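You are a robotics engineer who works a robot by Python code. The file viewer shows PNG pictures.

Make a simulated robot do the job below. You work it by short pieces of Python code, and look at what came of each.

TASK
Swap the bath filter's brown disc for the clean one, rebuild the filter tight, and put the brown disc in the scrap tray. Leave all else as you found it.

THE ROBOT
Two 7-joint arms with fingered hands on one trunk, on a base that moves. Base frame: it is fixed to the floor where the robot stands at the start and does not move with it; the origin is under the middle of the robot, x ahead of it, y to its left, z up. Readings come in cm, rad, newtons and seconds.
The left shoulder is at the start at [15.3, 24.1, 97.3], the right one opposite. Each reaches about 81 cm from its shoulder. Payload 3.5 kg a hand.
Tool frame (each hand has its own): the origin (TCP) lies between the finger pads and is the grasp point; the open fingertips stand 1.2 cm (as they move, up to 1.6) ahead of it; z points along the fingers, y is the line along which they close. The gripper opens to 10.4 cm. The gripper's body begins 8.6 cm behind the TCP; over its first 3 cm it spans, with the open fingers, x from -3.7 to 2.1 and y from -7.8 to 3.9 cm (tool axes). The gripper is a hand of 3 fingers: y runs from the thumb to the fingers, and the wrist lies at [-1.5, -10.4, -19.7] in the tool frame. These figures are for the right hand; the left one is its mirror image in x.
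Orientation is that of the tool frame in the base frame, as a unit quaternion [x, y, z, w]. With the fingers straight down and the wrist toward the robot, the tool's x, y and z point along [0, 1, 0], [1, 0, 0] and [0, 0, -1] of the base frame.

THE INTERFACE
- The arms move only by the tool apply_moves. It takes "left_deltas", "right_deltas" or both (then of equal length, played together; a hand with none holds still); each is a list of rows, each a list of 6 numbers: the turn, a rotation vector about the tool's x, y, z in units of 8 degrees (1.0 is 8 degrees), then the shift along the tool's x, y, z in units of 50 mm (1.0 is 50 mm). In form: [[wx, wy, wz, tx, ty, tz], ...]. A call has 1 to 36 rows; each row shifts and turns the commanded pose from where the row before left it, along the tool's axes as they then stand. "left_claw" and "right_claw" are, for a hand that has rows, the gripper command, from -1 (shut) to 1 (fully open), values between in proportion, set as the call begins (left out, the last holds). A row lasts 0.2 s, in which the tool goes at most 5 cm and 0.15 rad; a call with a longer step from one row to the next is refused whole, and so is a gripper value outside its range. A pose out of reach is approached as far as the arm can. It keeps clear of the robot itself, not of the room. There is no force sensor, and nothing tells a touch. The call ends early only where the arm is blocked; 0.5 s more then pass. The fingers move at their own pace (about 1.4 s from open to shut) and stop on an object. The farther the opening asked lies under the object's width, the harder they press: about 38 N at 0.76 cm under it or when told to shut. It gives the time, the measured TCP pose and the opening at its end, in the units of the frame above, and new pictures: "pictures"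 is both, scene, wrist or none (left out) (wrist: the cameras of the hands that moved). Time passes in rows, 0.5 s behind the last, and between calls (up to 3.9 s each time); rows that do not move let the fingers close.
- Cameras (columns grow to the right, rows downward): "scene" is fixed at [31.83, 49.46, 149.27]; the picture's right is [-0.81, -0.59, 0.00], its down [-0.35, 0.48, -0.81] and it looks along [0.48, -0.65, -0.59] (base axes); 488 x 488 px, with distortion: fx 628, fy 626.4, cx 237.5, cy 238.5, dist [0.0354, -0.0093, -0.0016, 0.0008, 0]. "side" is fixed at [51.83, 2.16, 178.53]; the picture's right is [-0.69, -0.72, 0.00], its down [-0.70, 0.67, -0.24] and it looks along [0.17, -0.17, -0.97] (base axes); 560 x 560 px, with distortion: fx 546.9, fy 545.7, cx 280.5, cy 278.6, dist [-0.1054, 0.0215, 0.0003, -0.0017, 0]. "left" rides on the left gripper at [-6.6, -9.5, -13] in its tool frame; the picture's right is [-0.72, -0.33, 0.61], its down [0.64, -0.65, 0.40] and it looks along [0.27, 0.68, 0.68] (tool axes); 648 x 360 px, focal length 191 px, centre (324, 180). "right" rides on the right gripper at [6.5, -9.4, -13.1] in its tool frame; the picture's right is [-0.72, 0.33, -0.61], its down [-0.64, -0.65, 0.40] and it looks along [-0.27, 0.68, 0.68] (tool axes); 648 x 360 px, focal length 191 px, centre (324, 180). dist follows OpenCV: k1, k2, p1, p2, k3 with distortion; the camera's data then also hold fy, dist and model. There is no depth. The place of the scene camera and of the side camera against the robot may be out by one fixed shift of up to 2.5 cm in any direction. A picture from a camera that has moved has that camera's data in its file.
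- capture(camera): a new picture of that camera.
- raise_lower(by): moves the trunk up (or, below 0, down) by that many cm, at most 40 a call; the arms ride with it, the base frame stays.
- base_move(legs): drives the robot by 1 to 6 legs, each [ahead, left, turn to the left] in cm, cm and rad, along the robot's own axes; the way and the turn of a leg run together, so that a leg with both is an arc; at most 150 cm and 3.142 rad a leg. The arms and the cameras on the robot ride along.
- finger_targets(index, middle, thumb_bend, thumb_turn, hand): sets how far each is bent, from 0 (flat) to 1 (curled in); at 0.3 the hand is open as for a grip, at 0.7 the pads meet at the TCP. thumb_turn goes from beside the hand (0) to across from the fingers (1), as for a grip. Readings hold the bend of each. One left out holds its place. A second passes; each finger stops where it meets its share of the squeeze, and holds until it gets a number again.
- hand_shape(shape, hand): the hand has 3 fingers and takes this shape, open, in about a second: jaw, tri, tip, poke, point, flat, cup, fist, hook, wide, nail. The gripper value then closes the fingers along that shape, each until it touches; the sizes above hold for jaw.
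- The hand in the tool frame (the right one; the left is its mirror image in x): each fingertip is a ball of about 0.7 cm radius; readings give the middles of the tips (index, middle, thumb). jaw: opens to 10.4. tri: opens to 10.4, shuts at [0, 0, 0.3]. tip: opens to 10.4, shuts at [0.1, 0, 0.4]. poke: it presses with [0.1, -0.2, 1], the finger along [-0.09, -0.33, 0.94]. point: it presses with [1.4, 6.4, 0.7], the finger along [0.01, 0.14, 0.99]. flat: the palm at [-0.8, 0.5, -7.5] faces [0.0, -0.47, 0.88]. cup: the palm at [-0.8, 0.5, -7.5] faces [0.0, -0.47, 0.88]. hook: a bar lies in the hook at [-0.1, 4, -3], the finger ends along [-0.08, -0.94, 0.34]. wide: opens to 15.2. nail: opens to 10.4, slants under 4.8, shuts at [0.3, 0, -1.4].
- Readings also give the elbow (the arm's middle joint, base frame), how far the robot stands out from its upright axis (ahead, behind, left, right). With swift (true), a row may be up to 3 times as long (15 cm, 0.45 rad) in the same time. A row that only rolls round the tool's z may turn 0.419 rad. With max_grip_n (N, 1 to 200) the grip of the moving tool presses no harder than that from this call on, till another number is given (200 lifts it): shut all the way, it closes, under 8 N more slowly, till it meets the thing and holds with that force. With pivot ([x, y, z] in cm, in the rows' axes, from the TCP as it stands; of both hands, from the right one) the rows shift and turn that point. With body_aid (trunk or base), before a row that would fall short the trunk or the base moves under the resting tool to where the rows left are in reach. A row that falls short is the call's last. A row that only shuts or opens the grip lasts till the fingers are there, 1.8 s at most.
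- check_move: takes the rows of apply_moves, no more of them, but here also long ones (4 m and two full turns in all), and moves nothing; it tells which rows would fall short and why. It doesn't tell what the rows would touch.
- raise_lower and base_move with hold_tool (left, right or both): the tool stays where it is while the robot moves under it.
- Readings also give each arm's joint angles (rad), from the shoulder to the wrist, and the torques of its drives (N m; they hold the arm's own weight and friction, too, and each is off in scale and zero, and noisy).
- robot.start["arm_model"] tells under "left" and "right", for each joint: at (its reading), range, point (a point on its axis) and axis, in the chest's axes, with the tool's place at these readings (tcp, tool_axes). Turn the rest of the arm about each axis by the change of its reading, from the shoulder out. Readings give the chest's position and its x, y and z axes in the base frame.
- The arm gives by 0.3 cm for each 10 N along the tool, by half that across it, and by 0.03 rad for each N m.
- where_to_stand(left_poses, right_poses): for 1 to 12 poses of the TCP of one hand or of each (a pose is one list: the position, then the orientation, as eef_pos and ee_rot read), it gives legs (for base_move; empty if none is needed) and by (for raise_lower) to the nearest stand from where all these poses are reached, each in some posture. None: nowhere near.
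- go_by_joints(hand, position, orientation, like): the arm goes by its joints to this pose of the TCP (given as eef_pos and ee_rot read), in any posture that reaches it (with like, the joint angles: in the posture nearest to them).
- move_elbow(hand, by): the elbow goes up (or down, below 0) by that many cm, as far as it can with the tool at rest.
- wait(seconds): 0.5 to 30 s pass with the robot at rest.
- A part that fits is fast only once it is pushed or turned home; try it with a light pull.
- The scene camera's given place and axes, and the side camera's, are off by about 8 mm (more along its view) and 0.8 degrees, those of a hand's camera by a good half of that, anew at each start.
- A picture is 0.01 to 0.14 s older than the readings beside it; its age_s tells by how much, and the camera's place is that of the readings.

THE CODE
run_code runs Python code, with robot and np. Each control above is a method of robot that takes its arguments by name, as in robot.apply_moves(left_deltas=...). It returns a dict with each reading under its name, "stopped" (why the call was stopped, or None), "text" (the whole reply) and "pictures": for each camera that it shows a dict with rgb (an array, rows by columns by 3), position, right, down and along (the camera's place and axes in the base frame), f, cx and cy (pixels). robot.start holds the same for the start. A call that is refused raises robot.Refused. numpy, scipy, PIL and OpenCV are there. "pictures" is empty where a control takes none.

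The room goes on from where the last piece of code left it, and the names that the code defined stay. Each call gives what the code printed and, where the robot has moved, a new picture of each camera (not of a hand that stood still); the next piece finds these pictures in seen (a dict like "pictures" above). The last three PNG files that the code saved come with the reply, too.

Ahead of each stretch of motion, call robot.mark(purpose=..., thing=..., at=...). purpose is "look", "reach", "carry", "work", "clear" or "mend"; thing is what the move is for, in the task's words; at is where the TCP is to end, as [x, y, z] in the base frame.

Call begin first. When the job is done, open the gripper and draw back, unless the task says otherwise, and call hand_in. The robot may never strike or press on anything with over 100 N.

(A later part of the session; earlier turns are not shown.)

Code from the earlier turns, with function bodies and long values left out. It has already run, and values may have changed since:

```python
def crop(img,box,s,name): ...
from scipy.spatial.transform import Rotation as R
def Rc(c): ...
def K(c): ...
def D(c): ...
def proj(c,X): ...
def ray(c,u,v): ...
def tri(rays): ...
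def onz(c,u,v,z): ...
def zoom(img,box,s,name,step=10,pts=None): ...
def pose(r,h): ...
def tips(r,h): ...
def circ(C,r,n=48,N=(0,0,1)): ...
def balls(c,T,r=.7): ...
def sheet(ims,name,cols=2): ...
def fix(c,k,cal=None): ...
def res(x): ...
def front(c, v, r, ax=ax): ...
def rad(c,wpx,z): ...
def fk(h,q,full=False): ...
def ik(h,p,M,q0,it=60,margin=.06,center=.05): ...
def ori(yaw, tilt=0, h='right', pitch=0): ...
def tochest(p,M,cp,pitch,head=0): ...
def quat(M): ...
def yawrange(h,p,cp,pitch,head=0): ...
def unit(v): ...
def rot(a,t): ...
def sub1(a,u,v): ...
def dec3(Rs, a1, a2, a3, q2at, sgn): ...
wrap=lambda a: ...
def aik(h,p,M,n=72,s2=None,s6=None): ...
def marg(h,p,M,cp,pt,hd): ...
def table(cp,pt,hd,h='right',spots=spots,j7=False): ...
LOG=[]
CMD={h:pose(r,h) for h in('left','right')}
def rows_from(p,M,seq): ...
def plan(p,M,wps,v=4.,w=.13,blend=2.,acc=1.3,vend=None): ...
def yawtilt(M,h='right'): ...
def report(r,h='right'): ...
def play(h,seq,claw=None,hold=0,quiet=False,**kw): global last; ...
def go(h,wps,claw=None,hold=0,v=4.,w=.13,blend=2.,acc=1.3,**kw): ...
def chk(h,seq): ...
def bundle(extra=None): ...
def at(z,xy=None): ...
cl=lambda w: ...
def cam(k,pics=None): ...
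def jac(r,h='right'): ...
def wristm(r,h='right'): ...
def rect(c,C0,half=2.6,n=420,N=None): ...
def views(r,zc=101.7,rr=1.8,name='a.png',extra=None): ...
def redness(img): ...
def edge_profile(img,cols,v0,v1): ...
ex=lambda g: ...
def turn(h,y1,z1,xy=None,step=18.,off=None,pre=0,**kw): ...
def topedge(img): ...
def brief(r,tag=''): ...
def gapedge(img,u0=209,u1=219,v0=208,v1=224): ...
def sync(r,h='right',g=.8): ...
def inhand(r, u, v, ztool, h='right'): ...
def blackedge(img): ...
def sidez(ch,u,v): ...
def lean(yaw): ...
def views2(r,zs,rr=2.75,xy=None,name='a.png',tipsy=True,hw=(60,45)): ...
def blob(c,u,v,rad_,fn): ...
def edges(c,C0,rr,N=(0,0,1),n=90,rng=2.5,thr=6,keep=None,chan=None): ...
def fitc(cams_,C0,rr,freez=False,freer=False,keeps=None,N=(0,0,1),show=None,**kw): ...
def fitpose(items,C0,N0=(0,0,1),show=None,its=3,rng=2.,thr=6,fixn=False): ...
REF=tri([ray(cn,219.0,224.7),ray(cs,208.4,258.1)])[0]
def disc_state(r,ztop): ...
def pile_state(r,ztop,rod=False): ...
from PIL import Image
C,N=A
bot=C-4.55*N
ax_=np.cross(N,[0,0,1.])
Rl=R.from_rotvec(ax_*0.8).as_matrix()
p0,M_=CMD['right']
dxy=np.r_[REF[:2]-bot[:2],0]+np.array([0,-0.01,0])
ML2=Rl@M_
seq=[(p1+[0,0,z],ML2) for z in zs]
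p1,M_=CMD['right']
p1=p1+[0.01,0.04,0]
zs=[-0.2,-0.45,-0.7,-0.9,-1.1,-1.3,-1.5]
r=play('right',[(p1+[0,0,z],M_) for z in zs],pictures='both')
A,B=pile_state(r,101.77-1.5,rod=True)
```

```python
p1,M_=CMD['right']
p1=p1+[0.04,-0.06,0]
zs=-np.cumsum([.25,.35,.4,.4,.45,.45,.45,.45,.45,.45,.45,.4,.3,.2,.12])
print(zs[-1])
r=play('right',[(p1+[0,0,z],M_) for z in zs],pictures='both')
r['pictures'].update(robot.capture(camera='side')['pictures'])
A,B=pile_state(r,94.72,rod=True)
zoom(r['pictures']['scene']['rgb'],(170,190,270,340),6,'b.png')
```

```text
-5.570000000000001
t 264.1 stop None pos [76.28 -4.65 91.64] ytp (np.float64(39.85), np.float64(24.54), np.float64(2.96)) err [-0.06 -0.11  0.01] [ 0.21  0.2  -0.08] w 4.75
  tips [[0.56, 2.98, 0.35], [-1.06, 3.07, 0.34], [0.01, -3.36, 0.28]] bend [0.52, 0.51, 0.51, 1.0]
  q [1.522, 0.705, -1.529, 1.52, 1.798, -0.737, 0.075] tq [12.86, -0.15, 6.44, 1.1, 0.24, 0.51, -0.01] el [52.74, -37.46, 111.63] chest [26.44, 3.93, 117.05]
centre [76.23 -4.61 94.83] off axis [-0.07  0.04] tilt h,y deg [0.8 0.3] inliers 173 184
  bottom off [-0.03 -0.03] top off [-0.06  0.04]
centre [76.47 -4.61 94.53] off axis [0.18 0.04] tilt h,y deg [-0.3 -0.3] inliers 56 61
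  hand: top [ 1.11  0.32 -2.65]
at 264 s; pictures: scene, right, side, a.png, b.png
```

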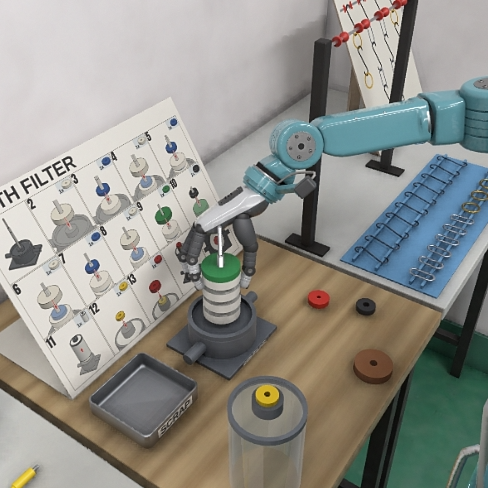

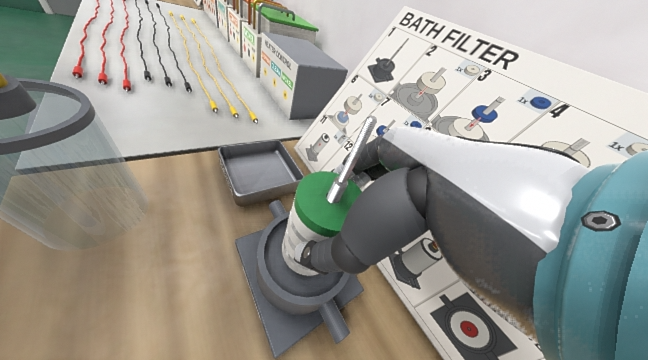

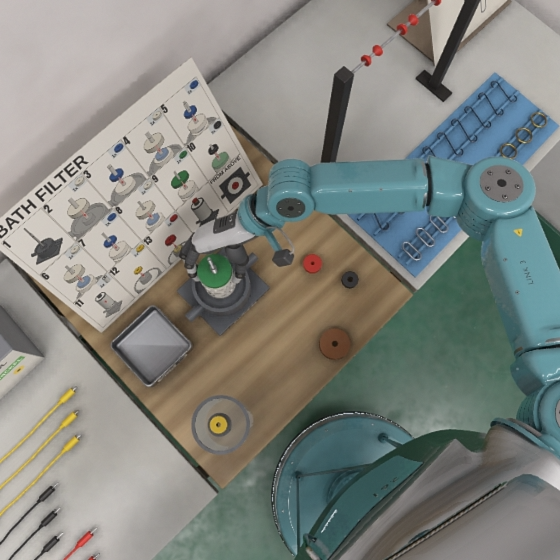

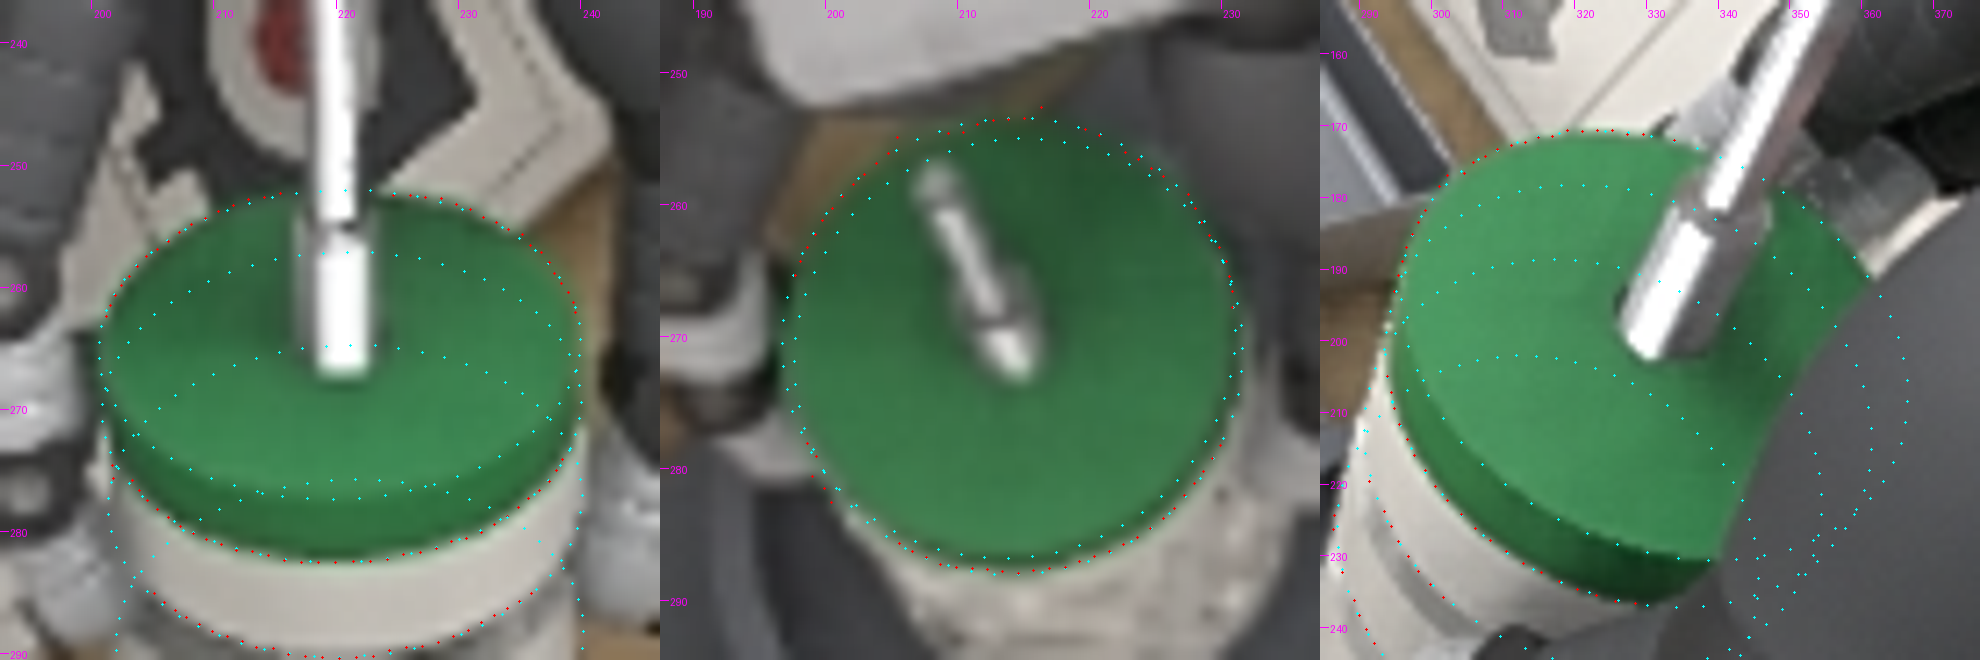

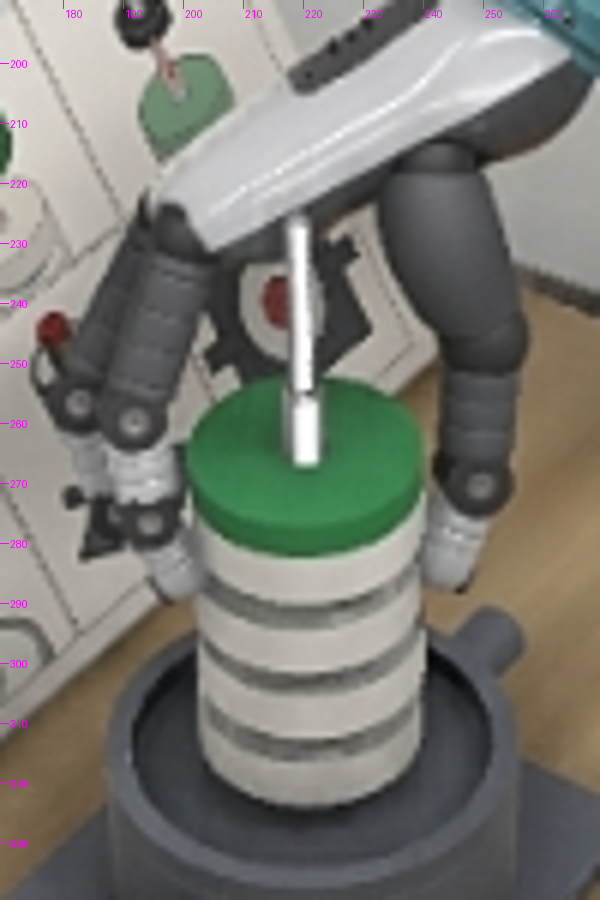

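```python
cn,cs=cam('scene',r['pictures']),cam('side',r['pictures'])
ims=[]
X=np.array([61.3,-23.1,81.65])
un,vn=proj(cn,X)[0]; us,vs=proj(cs,X)[0]
print(fitc([cn,cs],X,1.5,freez=True,keeps=[lambda u,v:v<vn,lambda u,v:v<vs+2],show=ims))
X2=np.array([68.23,-19.95,81.7])
un,vn=proj(cn,X2)[0]; us,vs=proj(cs,X2)[0]
print(fitc([cn,cs],X2,1.8,freez=True,keeps=[lambda u,v:v<vn,lambda u,v:v<vs+2],show=ims))
sheet(ims,'a.png',2)
for i,(h,c,rr) in enumerate(LOG):
    if h=='right': print(i,rr['clock'],c[0].round(2),np.round(yawtilt(c[1]),1),rr['right_width'],rr['right_eef_pos'])
```

```text
(array([ 61.268, -22.977,  81.637]), 1.5, 84, 93)
(array([ 68.223, -19.994,  81.586]), 1.8, 85, 94)
1 15.2 [ 76.2   -4.54 101.6 ] [-60.  -0.   0.] 5.31 [76.2, -4.55, 101.67]
2 17.2 [ 76.2   -4.54 101.6 ] [-60.  -0.   0.] 2.44 [76.17, -4.57, 101.56]
3 18.5 [ 76.2   -4.54 101.62] [-40.   0.   0.] 2.28 [75.85, -4.93, 101.47]
4 21.6 [ 76.2   -4.54 101.75] [120.   0.   0.] 2.25 [76.85, -4.56, 101.69]
5 23.2 [ 76.2   -4.54 101.75] [120.   0.   0.] 5.24 [76.19, -4.57, 101.87]
6 25.8 [ 76.2   -4.54 101.7 ] [-60.   0.   0.] 5.22 [76.16, -4.63, 101.77]
7 27.7 [ 76.42  -4.58 101.6 ] [-60.   0.   0.] 3.05 [76.41, -4.56, 101.53]
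8 30.5 [ 76.17  -4.73 101.9 ] [120.   0.   0.] 2.69 [76.12, -4.82, 101.7]
9 34.5 [ 76.42  -4.58 101.67] [-60.   0.   0.] 4.95 [76.49, -4.54, 101.62]
10 38.7 [ 76.17  -4.73 101.97] [120.   0.   0.] 2.8 [76.13, -4.73, 101.78]
11 42.8 [ 76.42  -4.58 101.74] [-60.   0.   0.] 4.81 [76.3, -4.58, 101.66]
12 46.6 [ 76.17  -4.73 102.04] [120.   0.   0.] 2.74 [76.15, -4.94, 101.93]
13 50.6 [ 76.42  -4.58 101.81] [-60.   0.   0.] 4.99 [76.47, -4.74, 101.88]
14 54.9 [ 76.17  -4.73 102.11] [120.   0.   0.] 2.74 [76.16, -4.62, 102.02]
15 58.8 [ 76.42  -4.58 101.88] [-60.   0.   0.] 4.99 [76.36, -4.78, 101.72]
16 63.2 [ 76.17  -4.73 102.18] [120.   0.   0.] 2.82 [76.17, -4.87, 101.83]
17 67.7 [ 76.42  -4.58 101.94] [-60.   0.   0.] 4.97 [76.43, -4.89, 101.82]
18 72.0 [ 76.17  -4.73 102.24] [120.   0.   0.] 2.77 [76.21, -4.84, 102.05]
19 72.6 [ 76.17  -4.73 102.64] [120.   0.   0.] 2.76 [76.28, -4.76, 102.16]
20 76.6 [ 76.42  -4.58 102.  ] [-60.   0.   0.] 5.01 [76.37, -4.8, 101.88]
21 80.8 [ 76.17  -4.73 102.65] [120.   0.   0.] 2.62 [76.16, -4.73, 102.57]
22 85.0 [ 68.5 -20.   83.2] [50.  0.  0.] 2.64 [68.45, -20.14, 83.11]
23 86.0 [ 68.5 -20.   81.7] [50.  0.  0.] 2.69 [68.47, -20.09, 81.66]
24 87.4 [ 68.5 -20.   81.7] [50.  0.  0.] 4.49 [68.45, -20.09, 81.62]
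25 90.9 [ 76.19  -4.55 100.6 ] [45.  0.  0.] 4.49 [76.06, -4.8, 100.42]
26 92.5 [ 76.19  -4.55 100.6 ] [45.  0.  0.] 1.81 [76.2, -4.6, 100.75]
27 93.9 [ 76.19  -4.55 103.2 ] [45.  0.  0.] 0.0 [76.17, -4.71, 103.1]
28 96.5 [76.19 -4.55 99.33] [45.  0.  0.] 5.04 [76.34, -4.57, 99.34]
29 98.9 [76.19 -4.55 99.33] [45.  0.  0.] 2.54 [76.31, -4.55, 99.38]
30 100.2 [ 76.19  -4.55 102.33] [45.  0.  0.] 2.53 [76.13, -4.56, 102.4]
31 105.2 [57.5 11.  97.3] [65.  0.  0.] 2.46 [57.51, 11.12, 97.33]
32 106.5 [57.5 11.  95.2] [65.  0.  0.] 2.46 [57.65, 11.04, 95.28]
33 107.9 [57.5 11.  95.2] [65.  0.  0.] 5.02 [57.59, 11.12, 95.38]
34 113.8 [76.42 -4.58 96.15] [-60.   0.   0.] 4.99 [76.42, -4.7, 96.18]
35 119.2 [76.17 -4.73 96.25] [120.   0.   0.] 1.87 [76.08, -4.72, 96.31]
36 123.3 [76.42 -4.58 96.16] [-60.   0.   0.] 4.44 [76.48, -4.56, 96.27]
37 127.7 [76.17 -4.73 96.81] [120.   0.   0.] 2.2 [76.07, -4.8, 96.42]
38 131.7 [76.42 -4.58 96.24] [-60.   0.   0.] 4.38 [76.23, -4.58, 96.28]
39 135.6 [76.17 -4.73 96.88] [120.   0.   0.] 2.33 [76.19, -4.88, 96.5]
40 139.7 [76.42 -4.58 96.31] [-60.   0.   0.] 4.45 [76.35, -4.67, 96.34]
41 144.0 [76.17 -4.73 96.96] [120.   0.   0.] 2.24 [76.25, -4.79, 96.66]
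42 148.0 [76.42 -4.58 96.38] [-60.   0.   0.] 4.37 [76.23, -4.6, 96.52]
43 151.8 [76.17 -4.73 97.04] [120.   0.   0.] 2.32 [76.28, -4.82, 96.64]
44 155.8 [76.42 -4.58 96.46] [-60.   0.   0.] 4.4 [76.28, -4.63, 96.49]
45 159.7 [76.17 -4.73 97.11] [120.   0.   0.] 2.11 [76.31, -4.95, 96.82]
46 163.7 [76.42 -4.58 96.54] [-60.   0.   0.] 4.32 [76.28, -4.8, 96.67]
47 167.5 [76.17 -4.73 97.19] [120.   0.   0.] 2.13 [76.36, -4.76, 96.92]
48 171.5 [76.42 -4.58 96.61] [-60.   0.   0.] 4.39 [76.11, -4.78, 96.66]
49 175.4 [76.17 -4.73 97.26] [120.   0.   0.] 2.32 [76.19, -4.9, 97.34]
50 180.5 [ 61.5  -23.    81.45] [65.  0.  0.] 2.36 [61.3, -23.1, 81.57]
51 181.9 [ 61.5  -23.    81.45] [65.  0.  0.] 4.66 [61.3, -23.23, 81.34]
52 186.0 [76.33 -4.62 94.3 ] [40. 23.  2.] 7.36 [76.35, -4.63, 94.27]
53 187.1 [76.33 -4.62 91.4 ] [40. 23.  2.] 6.44 [76.18, -4.69, 91.39]
54 188.5 [76.33 -4.62 91.4 ] [40. 23.  2.] 4.64 [76.18, -4.71, 91.4]
55 189.8 [76.33 -4.62 94.4 ] [40. 23.  2.] 4.58 [76.29, -4.58, 94.48]
56 195.9 [63.  -2.5 81.3] [40. 23.  2.] 4.59 [62.88, -2.5, 81.57]
57 197.6 [63.  -2.5 81.3] [40. 23.  2.] 7.59 [62.91, -2.46, 81.39]
58 201.9 [76.33 -4.62 89.22] [40. 23.  2.] 7.39 [76.1, -4.52, 89.29]
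59 203.6 [76.33 -4.62 89.22] [40. 23.  2.] 4.81 [76.56, -4.65, 89.37]
60 210.2 [ 54.8 -12.5  81.4] [55. 23.  2.] 4.69 [54.91, -12.55, 81.52]
61 211.7 [ 54.8 -12.5  81.4] [55. 23.  2.] 7.3 [54.89, -12.54, 81.47]
62 213.9 [ 54.8 -12.5  86.5] [80.  0.  0.] 7.0 [54.81, -12.48, 86.49]
63 216.4 [ 54.8 -12.5  83.4] [80.  0.  0.] 4.68 [54.84, -12.4, 83.42]
64 217.7 [ 54.69 -12.5   80.82] [80.  0.  0.] 4.22 [54.79, -12.53, 80.76]
65 218.9 [ 54.69 -12.5   80.82] [80.  0.  0.] 3.31 [54.79, -12.53, 80.81]
66 219.9 [ 54.69 -12.5   82.42] [80.  0.  0.] 3.24 [54.66, -12.48, 82.41]
67 222.7 [64.55 -9.18 81.75] [30.  0.  0.] 3.27 [64.63, -9.18, 81.77]
68 223.7 [64.44 -9.29 80.83] [30.  0.  0.] 3.27 [64.44, -9.33, 80.95]
69 225.3 [64.44 -9.29 80.83] [30.  0.  0.] 4.44 [64.46, -9.41, 80.79]
70 228.1 [64.44 -9.29 86.05] [35. 23.  2.] 4.44 [64.45, -9.35, 86.0]
71 231.4 [64.45 -9.08 81.48] [40. 23.  2.] 6.63 [64.51, -9.04, 81.56]
72 232.8 [64.45 -9.08 81.48] [40. 23.  2.] 4.99 [64.48, -9.06, 81.57]
73 237.1 [ 76.42  -4.49 103.5 ] [40. 23.  2.] 4.73 [76.43, -4.52, 103.64]
74 240.0 [76.21 -4.27 98.5 ] [40. 23.  2.] 4.73 [76.3, -4.28, 98.5]
75 241.3 [76.17 -4.35 97.25] [40. 23.  2.] 4.73 [76.32, -4.41, 97.28]
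76 244.1 [76.17 -4.35 89.35] [40. 23.  2.] 4.73 [76.26, -4.44, 89.34]
77 245.5 [76.17 -4.35 89.35] [40. 23.  2.] 7.0 [76.26, -4.49, 89.42]
78 249.8 [62.87 -2.36 81.5 ] [40. 23.  2.] 7.03 [62.88, -2.32, 81.48]
79 251.5 [62.87 -2.36 81.5 ] [40. 23.  2.] 4.9 [62.88, -2.39, 81.56]
80 256.3 [ 76.35  -4.54 103.5 ] [40. 23.  2.] 4.79 [76.31, -4.69, 103.42]
81 259.0 [76.29 -4.52 98.7 ] [39.9 24.2  3. ] 4.79 [76.35, -4.65, 98.74]
82 260.9 [76.3  -4.48 97.2 ] [39.9 24.2  3. ] 4.79 [76.27, -4.61, 97.12]
83 264.1 [76.34 -4.54 91.63] [39.9 24.2  3. ] 4.75 [76.28, -4.65, 91.64]
at 264 s; pictures: a.png
```

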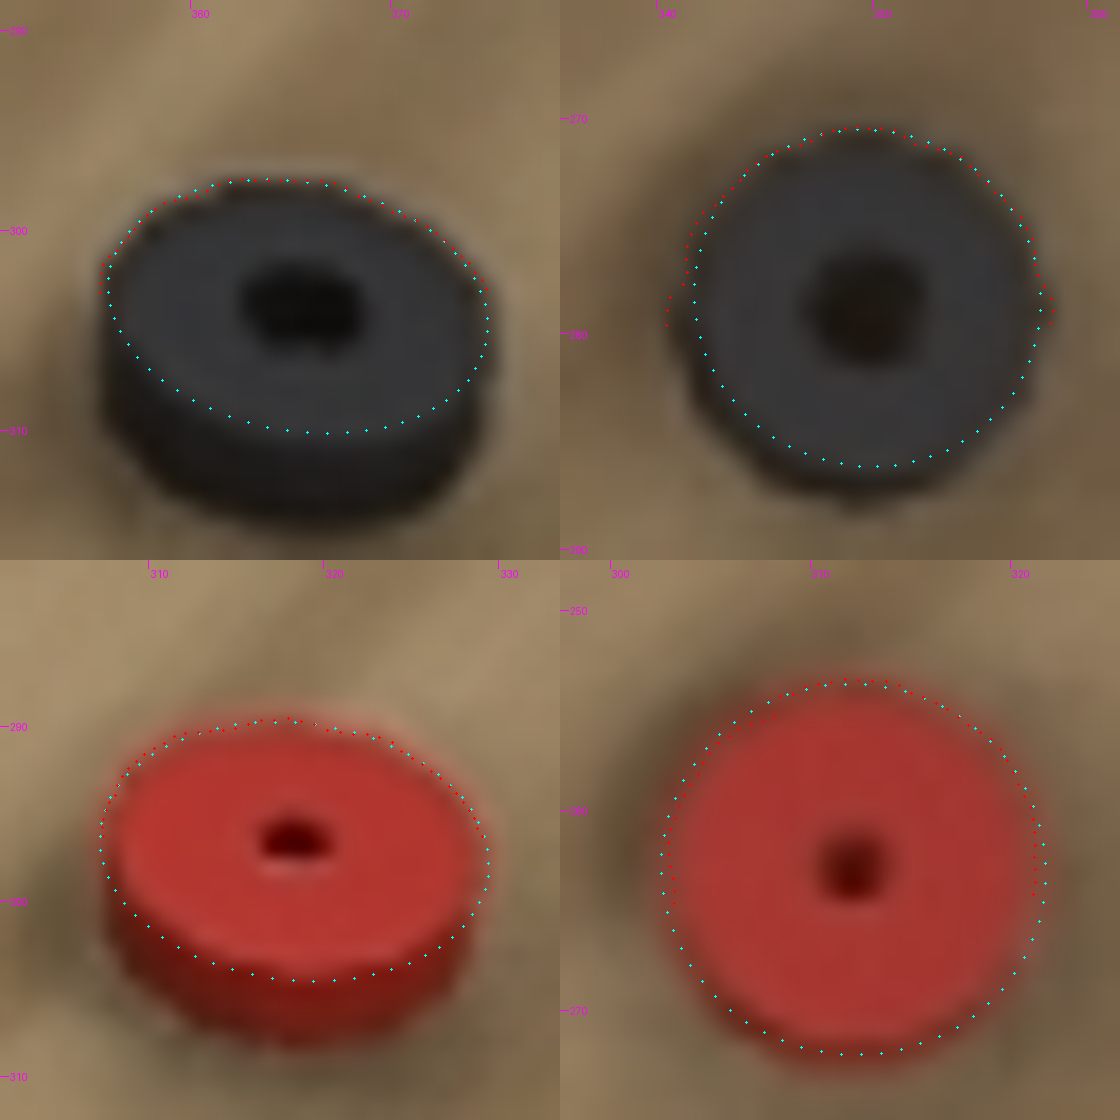

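```python
p0,M_=CMD['right']
Mb=ori(65); pb=np.array([61.27,-22.98,81.55])-Mb@np.array([-0.08,-0.05,0])
robot.mark(purpose='clear',thing='rebuilt disc stack',at=[float(p0[0]),float(p0[1]),104.5])
r=play('right',[(p0+[0,0,-0.08],M_)],claw=cl(7.0),hold=3,quiet=True)
print(r['right_width'])
p0,M_=CMD['right']
seq=plan(p0,M_,[(np.r_[p0[:2],105.5],None,2.5),(np.r_[pb[:2]+[4,5],100],ori(60,5)),(np.r_[pb[:2],88],Mb),(pb,None,2.0)],v=4.,blend=2.5)
print(len(seq)); print(chk('right',seq))
for p,M in seq: print(p.round(1),np.round(yawtilt(M),0))
```

```text
7.03
19
19 every row is in reach
right fingertips at the last pose, as now bent (base frame): [[62.4, -18.8, 81.1], [63.9, -19.5, 81.1], [59.3, -26.8, 81.2]]
None
[76.3 -4.5 92.5] [40. 24.  3.]
[76.3 -4.5 94.6] [40. 24.  3.]
[76.3 -4.5 97.1] [40. 24.  3.]
[76.3 -4.5 99.6] [40. 24.  3.]
[ 76.3  -4.5 102. ] [40. 24.  3.]
[ 76.2  -4.7 104.2] [40. 24.  3.]
[ 75.3  -5.8 104.9] [42. 22.  3.]
[ 73.   -8.5 103.9] [46. 18.  3.]
[ 70.6 -11.4 102.7] [50. 14.  2.]
[ 68.2 -14.3 101.5] [55. 10.  1.]
[ 65.9 -17.1 100.1] [59.  6.  0.]
[ 64.3 -19.   97.3] [61.  4.  0.]
[ 63.2 -20.5  93.9] [63.  2.  0.]
[ 62.1 -21.9  90.5] [64.  1.  0.]
[ 61.4 -22.6  88.1] [65.  0.  0.]
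[ 61.2 -22.9  86.2] [65.  0.  0.]
[ 61.2 -22.9  84.2] [65. -0. -0.]
[ 61.2 -22.9  82.3] [65. -0. -0.]
[ 61.2 -22.9  81.6] [65. -0. -0.]
at 266 s; pictures: scene, right, side
```

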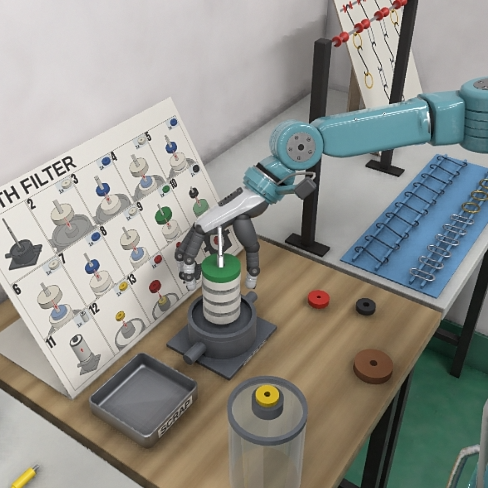

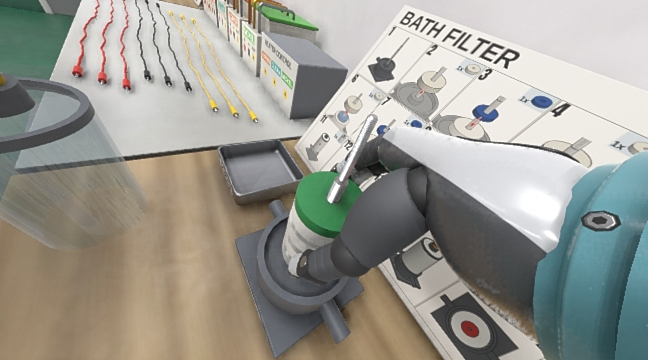

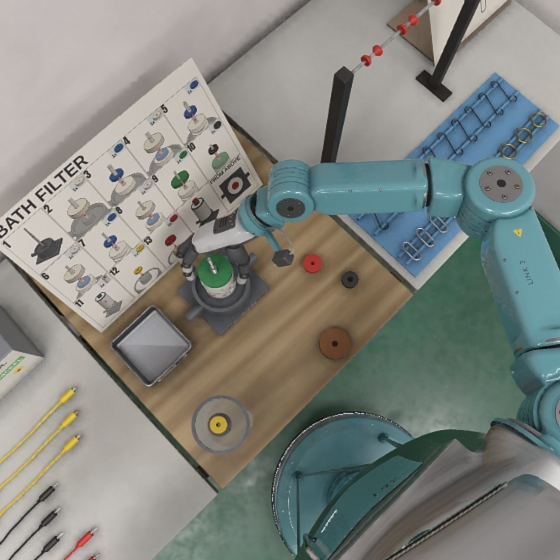

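```python
robot.mark(purpose='reach',thing='black nut',at=[float(x) for x in pb])
p0,M_=CMD['right']
r=go('right',[(np.r_[p0[:2],105.5],None,2.8),(np.r_[pb[:2]+[5.5,6.5],103],ori(58,6)),(np.r_[pb[:2],88],Mb),(pb,None,2.0)],v=4.,blend=2.5,pictures='both')
r['pictures'].update(robot.capture(camera='side')['pictures'])
views2(r,[81.64],rr=1.5,xy=[61.27,-22.98])
ch=cam('right',r['pictures']); ims=[]
C=fitc([ch],[61.27,-22.98,81.64],1.5,show=ims,keeps=[lambda u,v:v<218]); print(C); p,M_=pose(r,'right'); print(M_.T@(C[0]-p)); sheet(ims,'b.png')
cn=cam('scene',r['pictures']); zoom(cn['rgb'],(190,215,250,330),8,'c.png',pts=proj(cn,circ(at(94.72),2.78,48)))
```

```text
t 270.2 stop None pos [ 61.12 -22.93  81.34] ytp (np.float64(64.93), np.float64(0.39), np.float64(0.15)) err [-0.1  -0.03 -0.21] [ 0.3   0.29 -0.07] w 7.02
  tips [[0.69, 4.23, 0.36], [-1.1, 4.2, 0.37], [-0.05, -4.29, 0.3]] bend [0.43, 0.43, 0.43, 0.99]
  q [1.304, 1.319, -1.639, 2.011, 1.658, -0.616, -0.635] tq [6.77, 3.05, 5.12, 2.33, 0.17, 0.44, 0.13] el [37.71, -48.71, 112.21] chest [26.36, 3.97, 117.2]
(array([ 61.102, -23.068,  81.64 ]), 1.5, 36, 40)
[-0.04014999 -0.13184448 -0.30062104]
at 270 s; pictures: scene, right, side, a.png, b.png, c.png
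```

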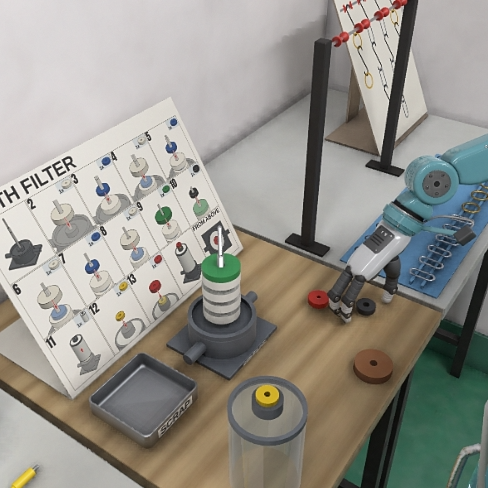

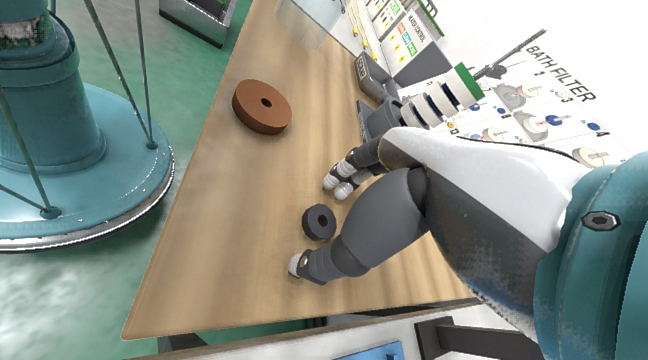

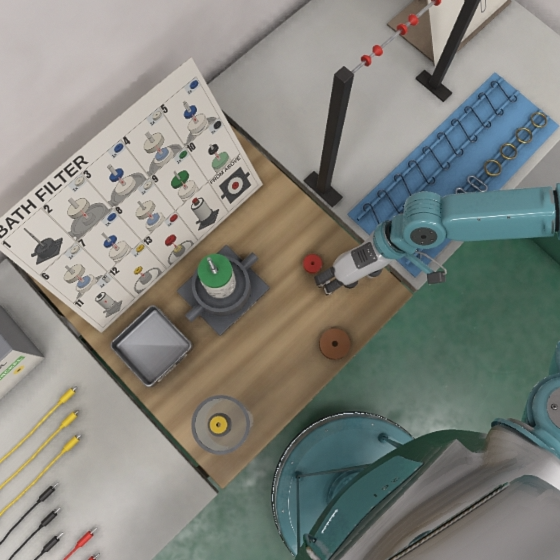

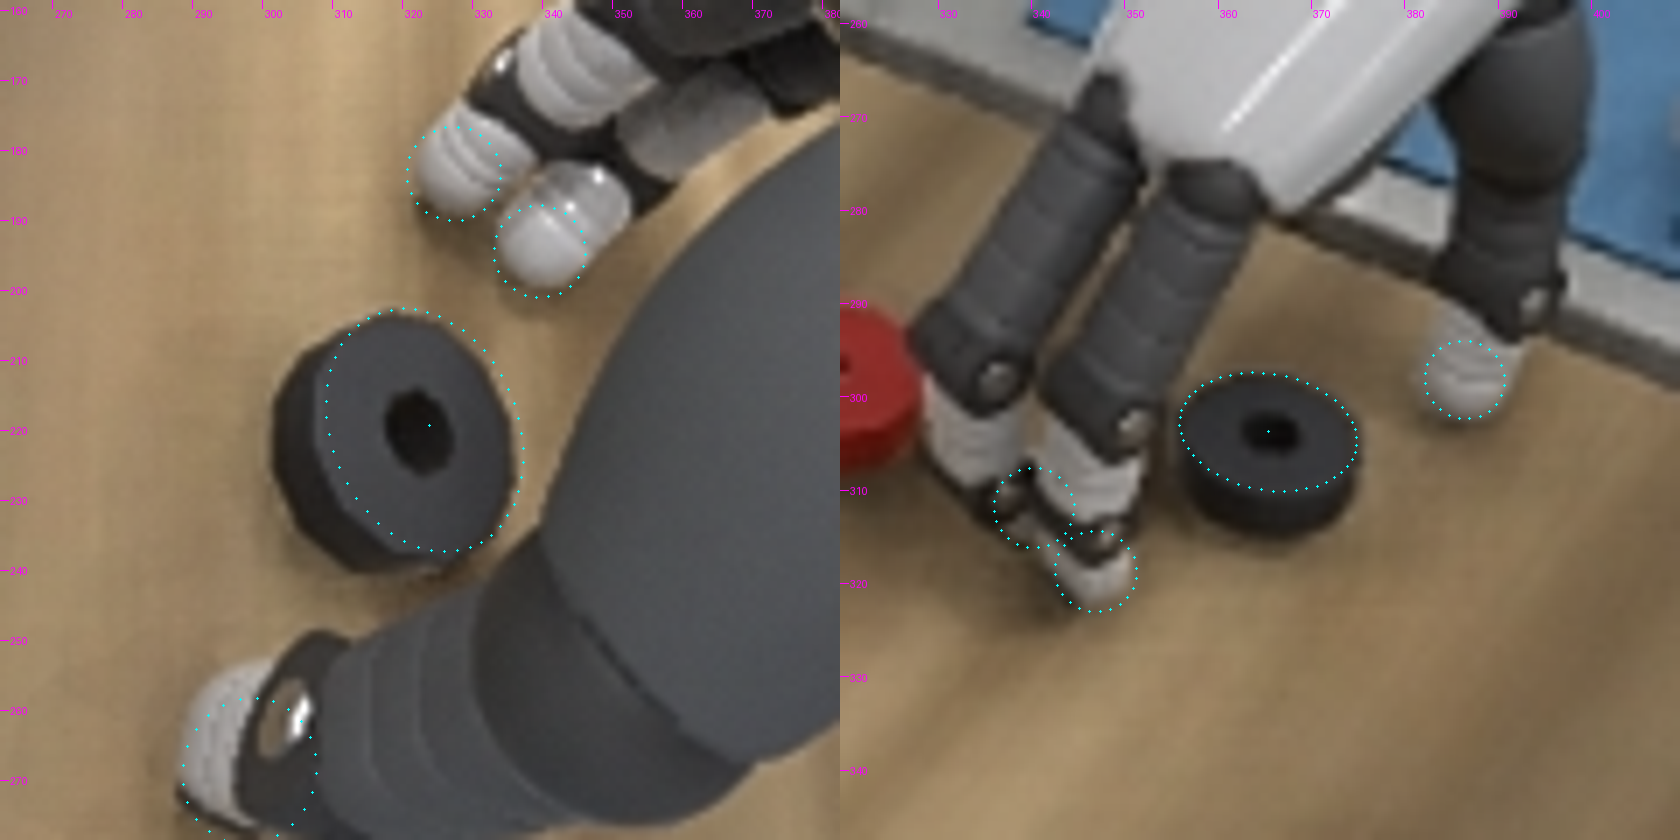

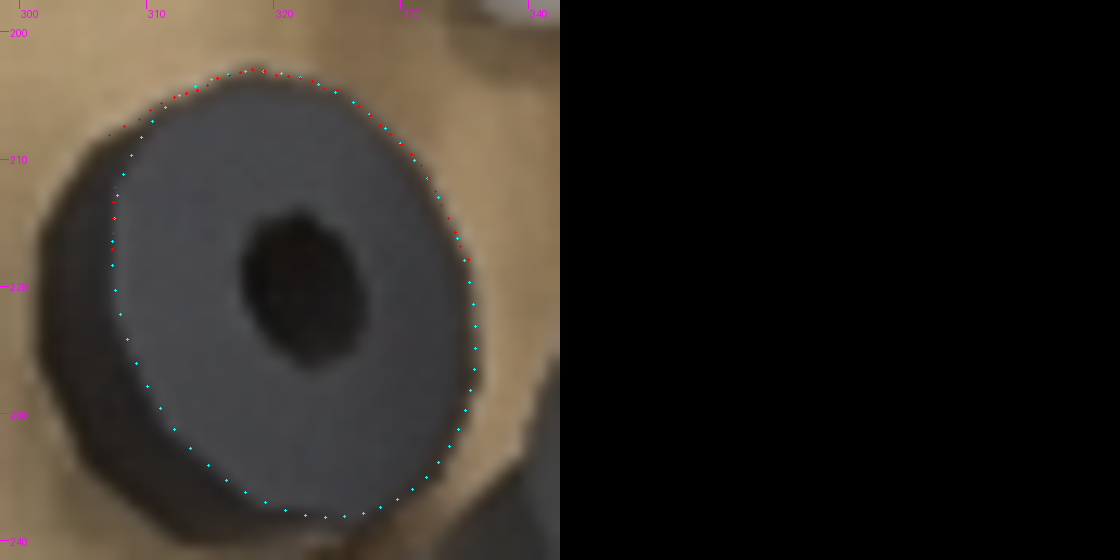

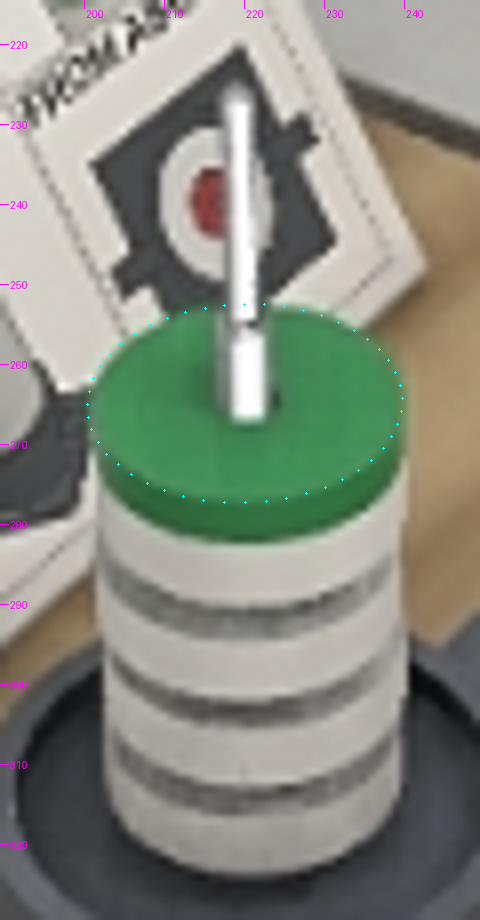

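```python
p0,M_=CMD['right']
r=play('right',[(p0+[0.02,-0.03,0.05],M_)],claw=-1,hold=4,max_grip_n=14,pictures='both')
views2(r,[81.64],rr=1.5,xy=[61.27,-22.98])
def nut_inhand(r,rr,z0=-0.1,show=None):
    ch=cam('right',r['pictures']); p,M=pose(r,'right'); C0=p+M@np.array([-0.05,-0.08,z0])
    C=fitc([ch],C0,rr[1],show=show,rng=3.,N=-M[:,2]); return M.T@(C[0]-p),C
ims=[]; print(nut_inhand(r,(1.5,.5),show=ims)); sheet(ims,'b.png',1)
```

```text
t 273.4 stop None pos [ 61.08 -22.74  81.57] ytp (np.float64(64.93), np.float64(0.39), np.float64(0.15)) err [-0.16  0.19 -0.03] [ 0.3   0.29 -0.07] w 2.24
  tips [[0.6, 1.7, 0.4], [-1.21, 1.74, 0.35], [-0.01, -2.21, 0.26]] bend [0.62, 0.62, 0.59, 1.0]
  q [1.304, 1.319, -1.637, 2.007, 1.662, -0.618, -0.639] tq [6.96, 3.01, 5.21, 2.14, 0.23, 0.37, 0.07] el [37.71, -48.71, 112.21] chest [26.36, 3.97, 117.2]
(array([-0.15709332, -0.15998852, -0.10047567]), (array([ 61.155, -22.952,  81.669]), 0.5, 87, 90))
at 273 s; pictures: scene, right, side, a.png, b.png
```

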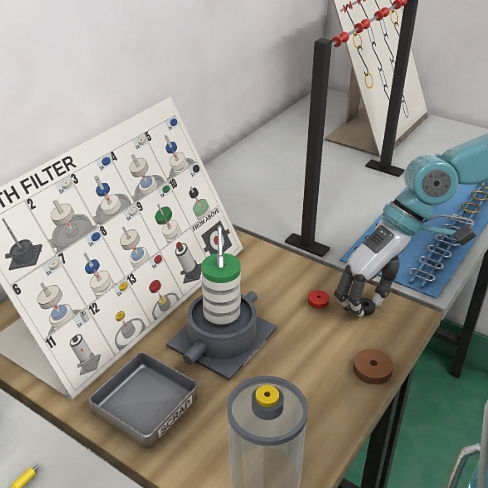

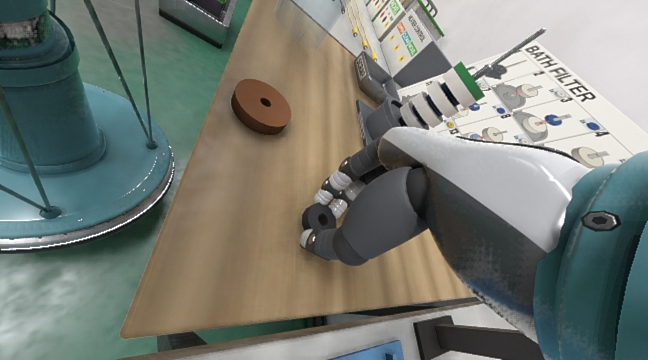

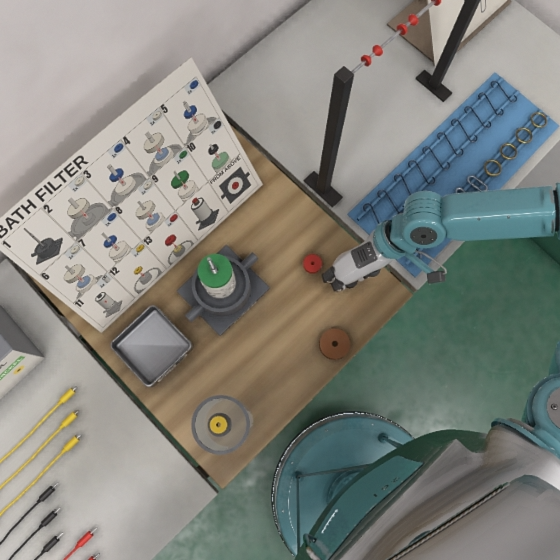

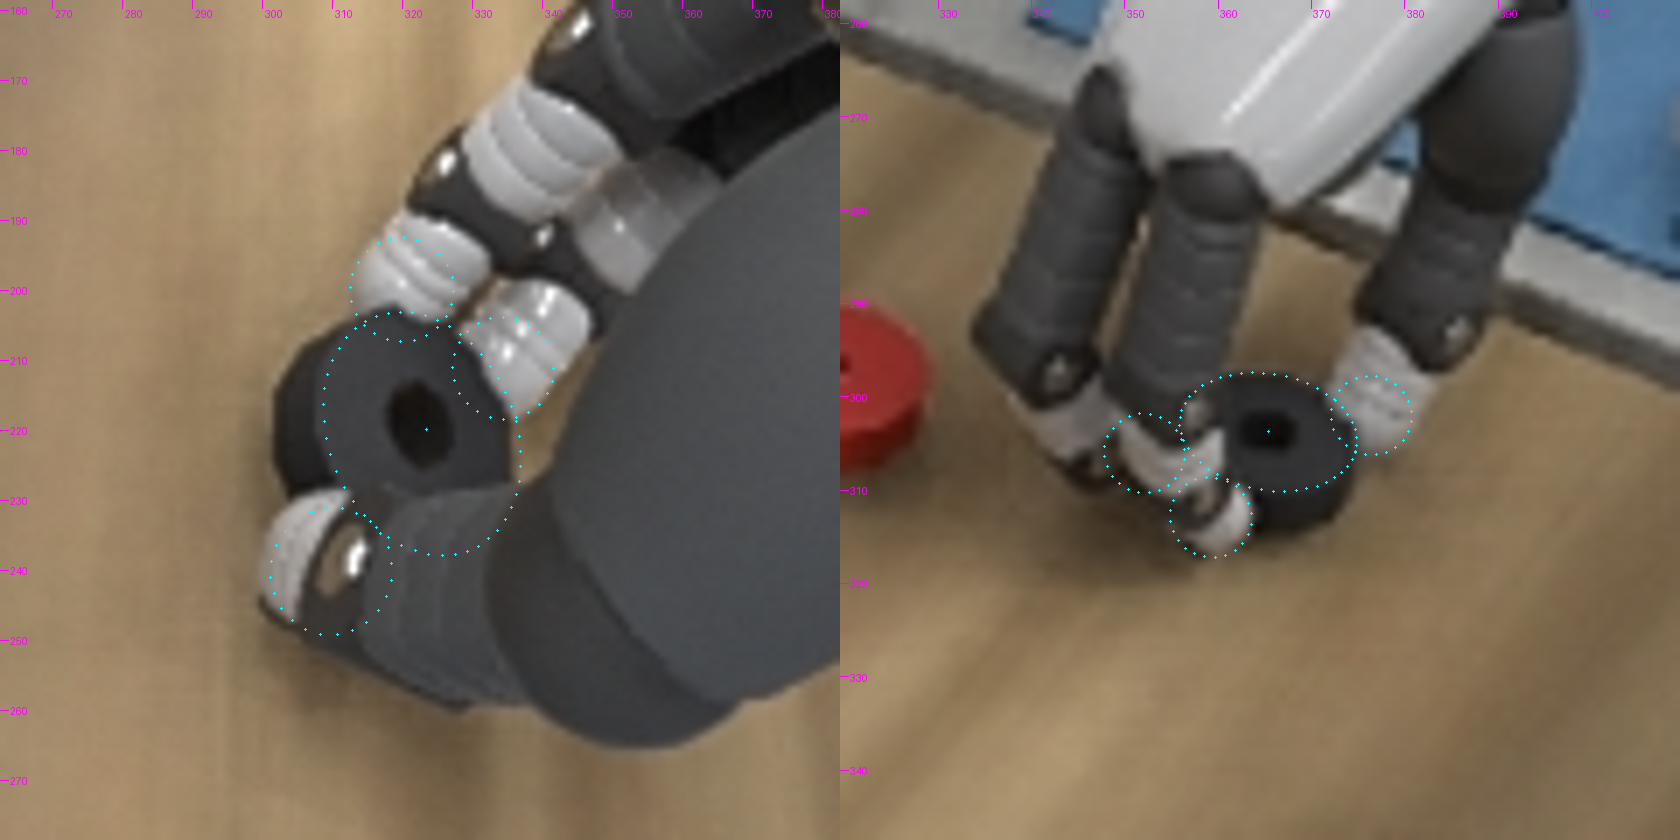

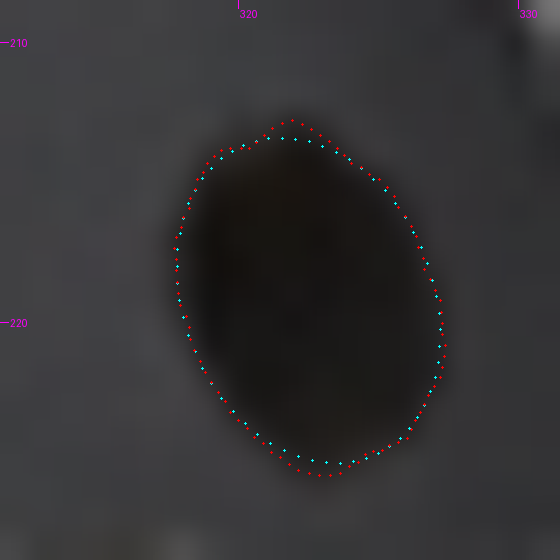

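```python
sync(r,g=0.4)
p0,M_=CMD['right']; M1=ori(120); offb=np.array([-0.16,-0.16,0])
p1=at(103.55)-M1@offb
robot.mark(purpose='carry',thing='black nut onto the rod',at=[float(p1[0]),float(p1[1]),96.7])
seq=plan(p0,M_,[(np.r_[p0[:2],88],None,3.),(np.array([67,-12,104.5]),ori(82)),(p1+[0,0,2.2],M1),(p1,None,1.5)],v=4.,w=.14,blend=2.0)
chk('right',seq)
for p,M in seq: print(p.round(1),np.round(yawtilt(M),0),(p+M@[-1.5,-10.4,-19.7]).round(0))
r=play('right',seq,pictures='both')
r['pictures'].update(robot.capture(camera='side')['pictures'])
views2(r,[103.65],rr=1.5)
ims=[]; print(nut_inhand(r,(1.5,.5),show=ims)); 
cs=cam('side',r['pictures']); u,v=proj(cs,at(103.65))[0]; ims.append(zoom(cs['rgb'],(int(u-25),int(v-25),int(u+25),int(v+25)),11,None,pts=proj(cs,circ(np.r_[REF[:2],103.65],1.5))))
sheet(ims,'b.png',2)
```

```text
16 every row is in reach
right fingertips at the last pose, as now bent (base frame): [[74.7, -3.5, 103.2], [76.3, -2.6, 103.2], [77.2, -6.6, 103.3]]
[ 61.2 -22.9  82.5] [65. -0. -0.] [ 58. -33. 102.]
[ 61.2 -22.9  84.6] [65. -0. -0.] [ 58. -33. 104.]
[ 61.3 -22.7  87.5] [65. -0. -0.] [ 58. -33. 107.]
[ 62.  -21.3  90.3] [67. -0. -0.] [ 59. -31. 110.]
[ 63.1 -19.3  93.5] [71. -0. -0.] [ 61. -30. 113.]
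[ 64.2 -17.2  96.6] [74.  0. -0.] [ 63. -28. 116.]
[ 65.3 -15.2  99.7] [77.  0. -0.] [ 64. -26. 119.]
[ 66.4 -13.1 102.8] [80.  0. -0.] [ 66. -24. 123.]
[ 67.9 -11.3 104.6] [86.  0. -0.] [ 69. -22. 124.]
[ 69.7  -9.8 104.9] [93.  0. -0.] [ 72. -20. 125.]
[ 71.6  -8.3 105.1] [101.   0.  -0.] [ 75. -18. 125.]
[ 73.5  -6.7 105.4] [109.   0.  -0.] [ 78. -16. 125.]
[ 75.1  -5.4 105.6] [116.   0.  -0.] [ 81. -14. 125.]
[ 75.9  -4.7 105.5] [119.   0.  -0.] [ 82. -13. 125.]
[ 76.1  -4.6 104.3] [120.   0.  -0.] [ 83. -13. 124.]
[ 76.1  -4.6 103.6] [120.   0.  -0.] [ 83. -13. 123.]
t 277.0 stop None pos [ 76.05  -4.61 103.62] ytp (np.float64(119.91), np.float64(-0.03), np.float64(0.11)) err [-0.03 -0.02  0.07] [ 0.11  0.03 -0.09] w 2.21
  tips [[0.61, 1.61, 0.47], [-1.01, 1.68, 0.37], [-0.01, -2.21, 0.26]] bend [0.63, 0.62, 0.59, 1.0]
  q [1.754, 0.278, -1.354, 0.864, 2.098, -1.686, -1.414] tq [15.87, 0.01, 4.31, 1.4, 0.49, 0.08, 0.13] el [58.34, -25.77, 118.36] chest [26.39, 4.02, 117.41]
(array([-0.26357601, -0.10523866, -0.10006753]), (array([ 76.331,  -4.57 , 103.72 ]), 0.5, 90, 90))
at 277 s; pictures: scene, right, side, a.png, b.png
```

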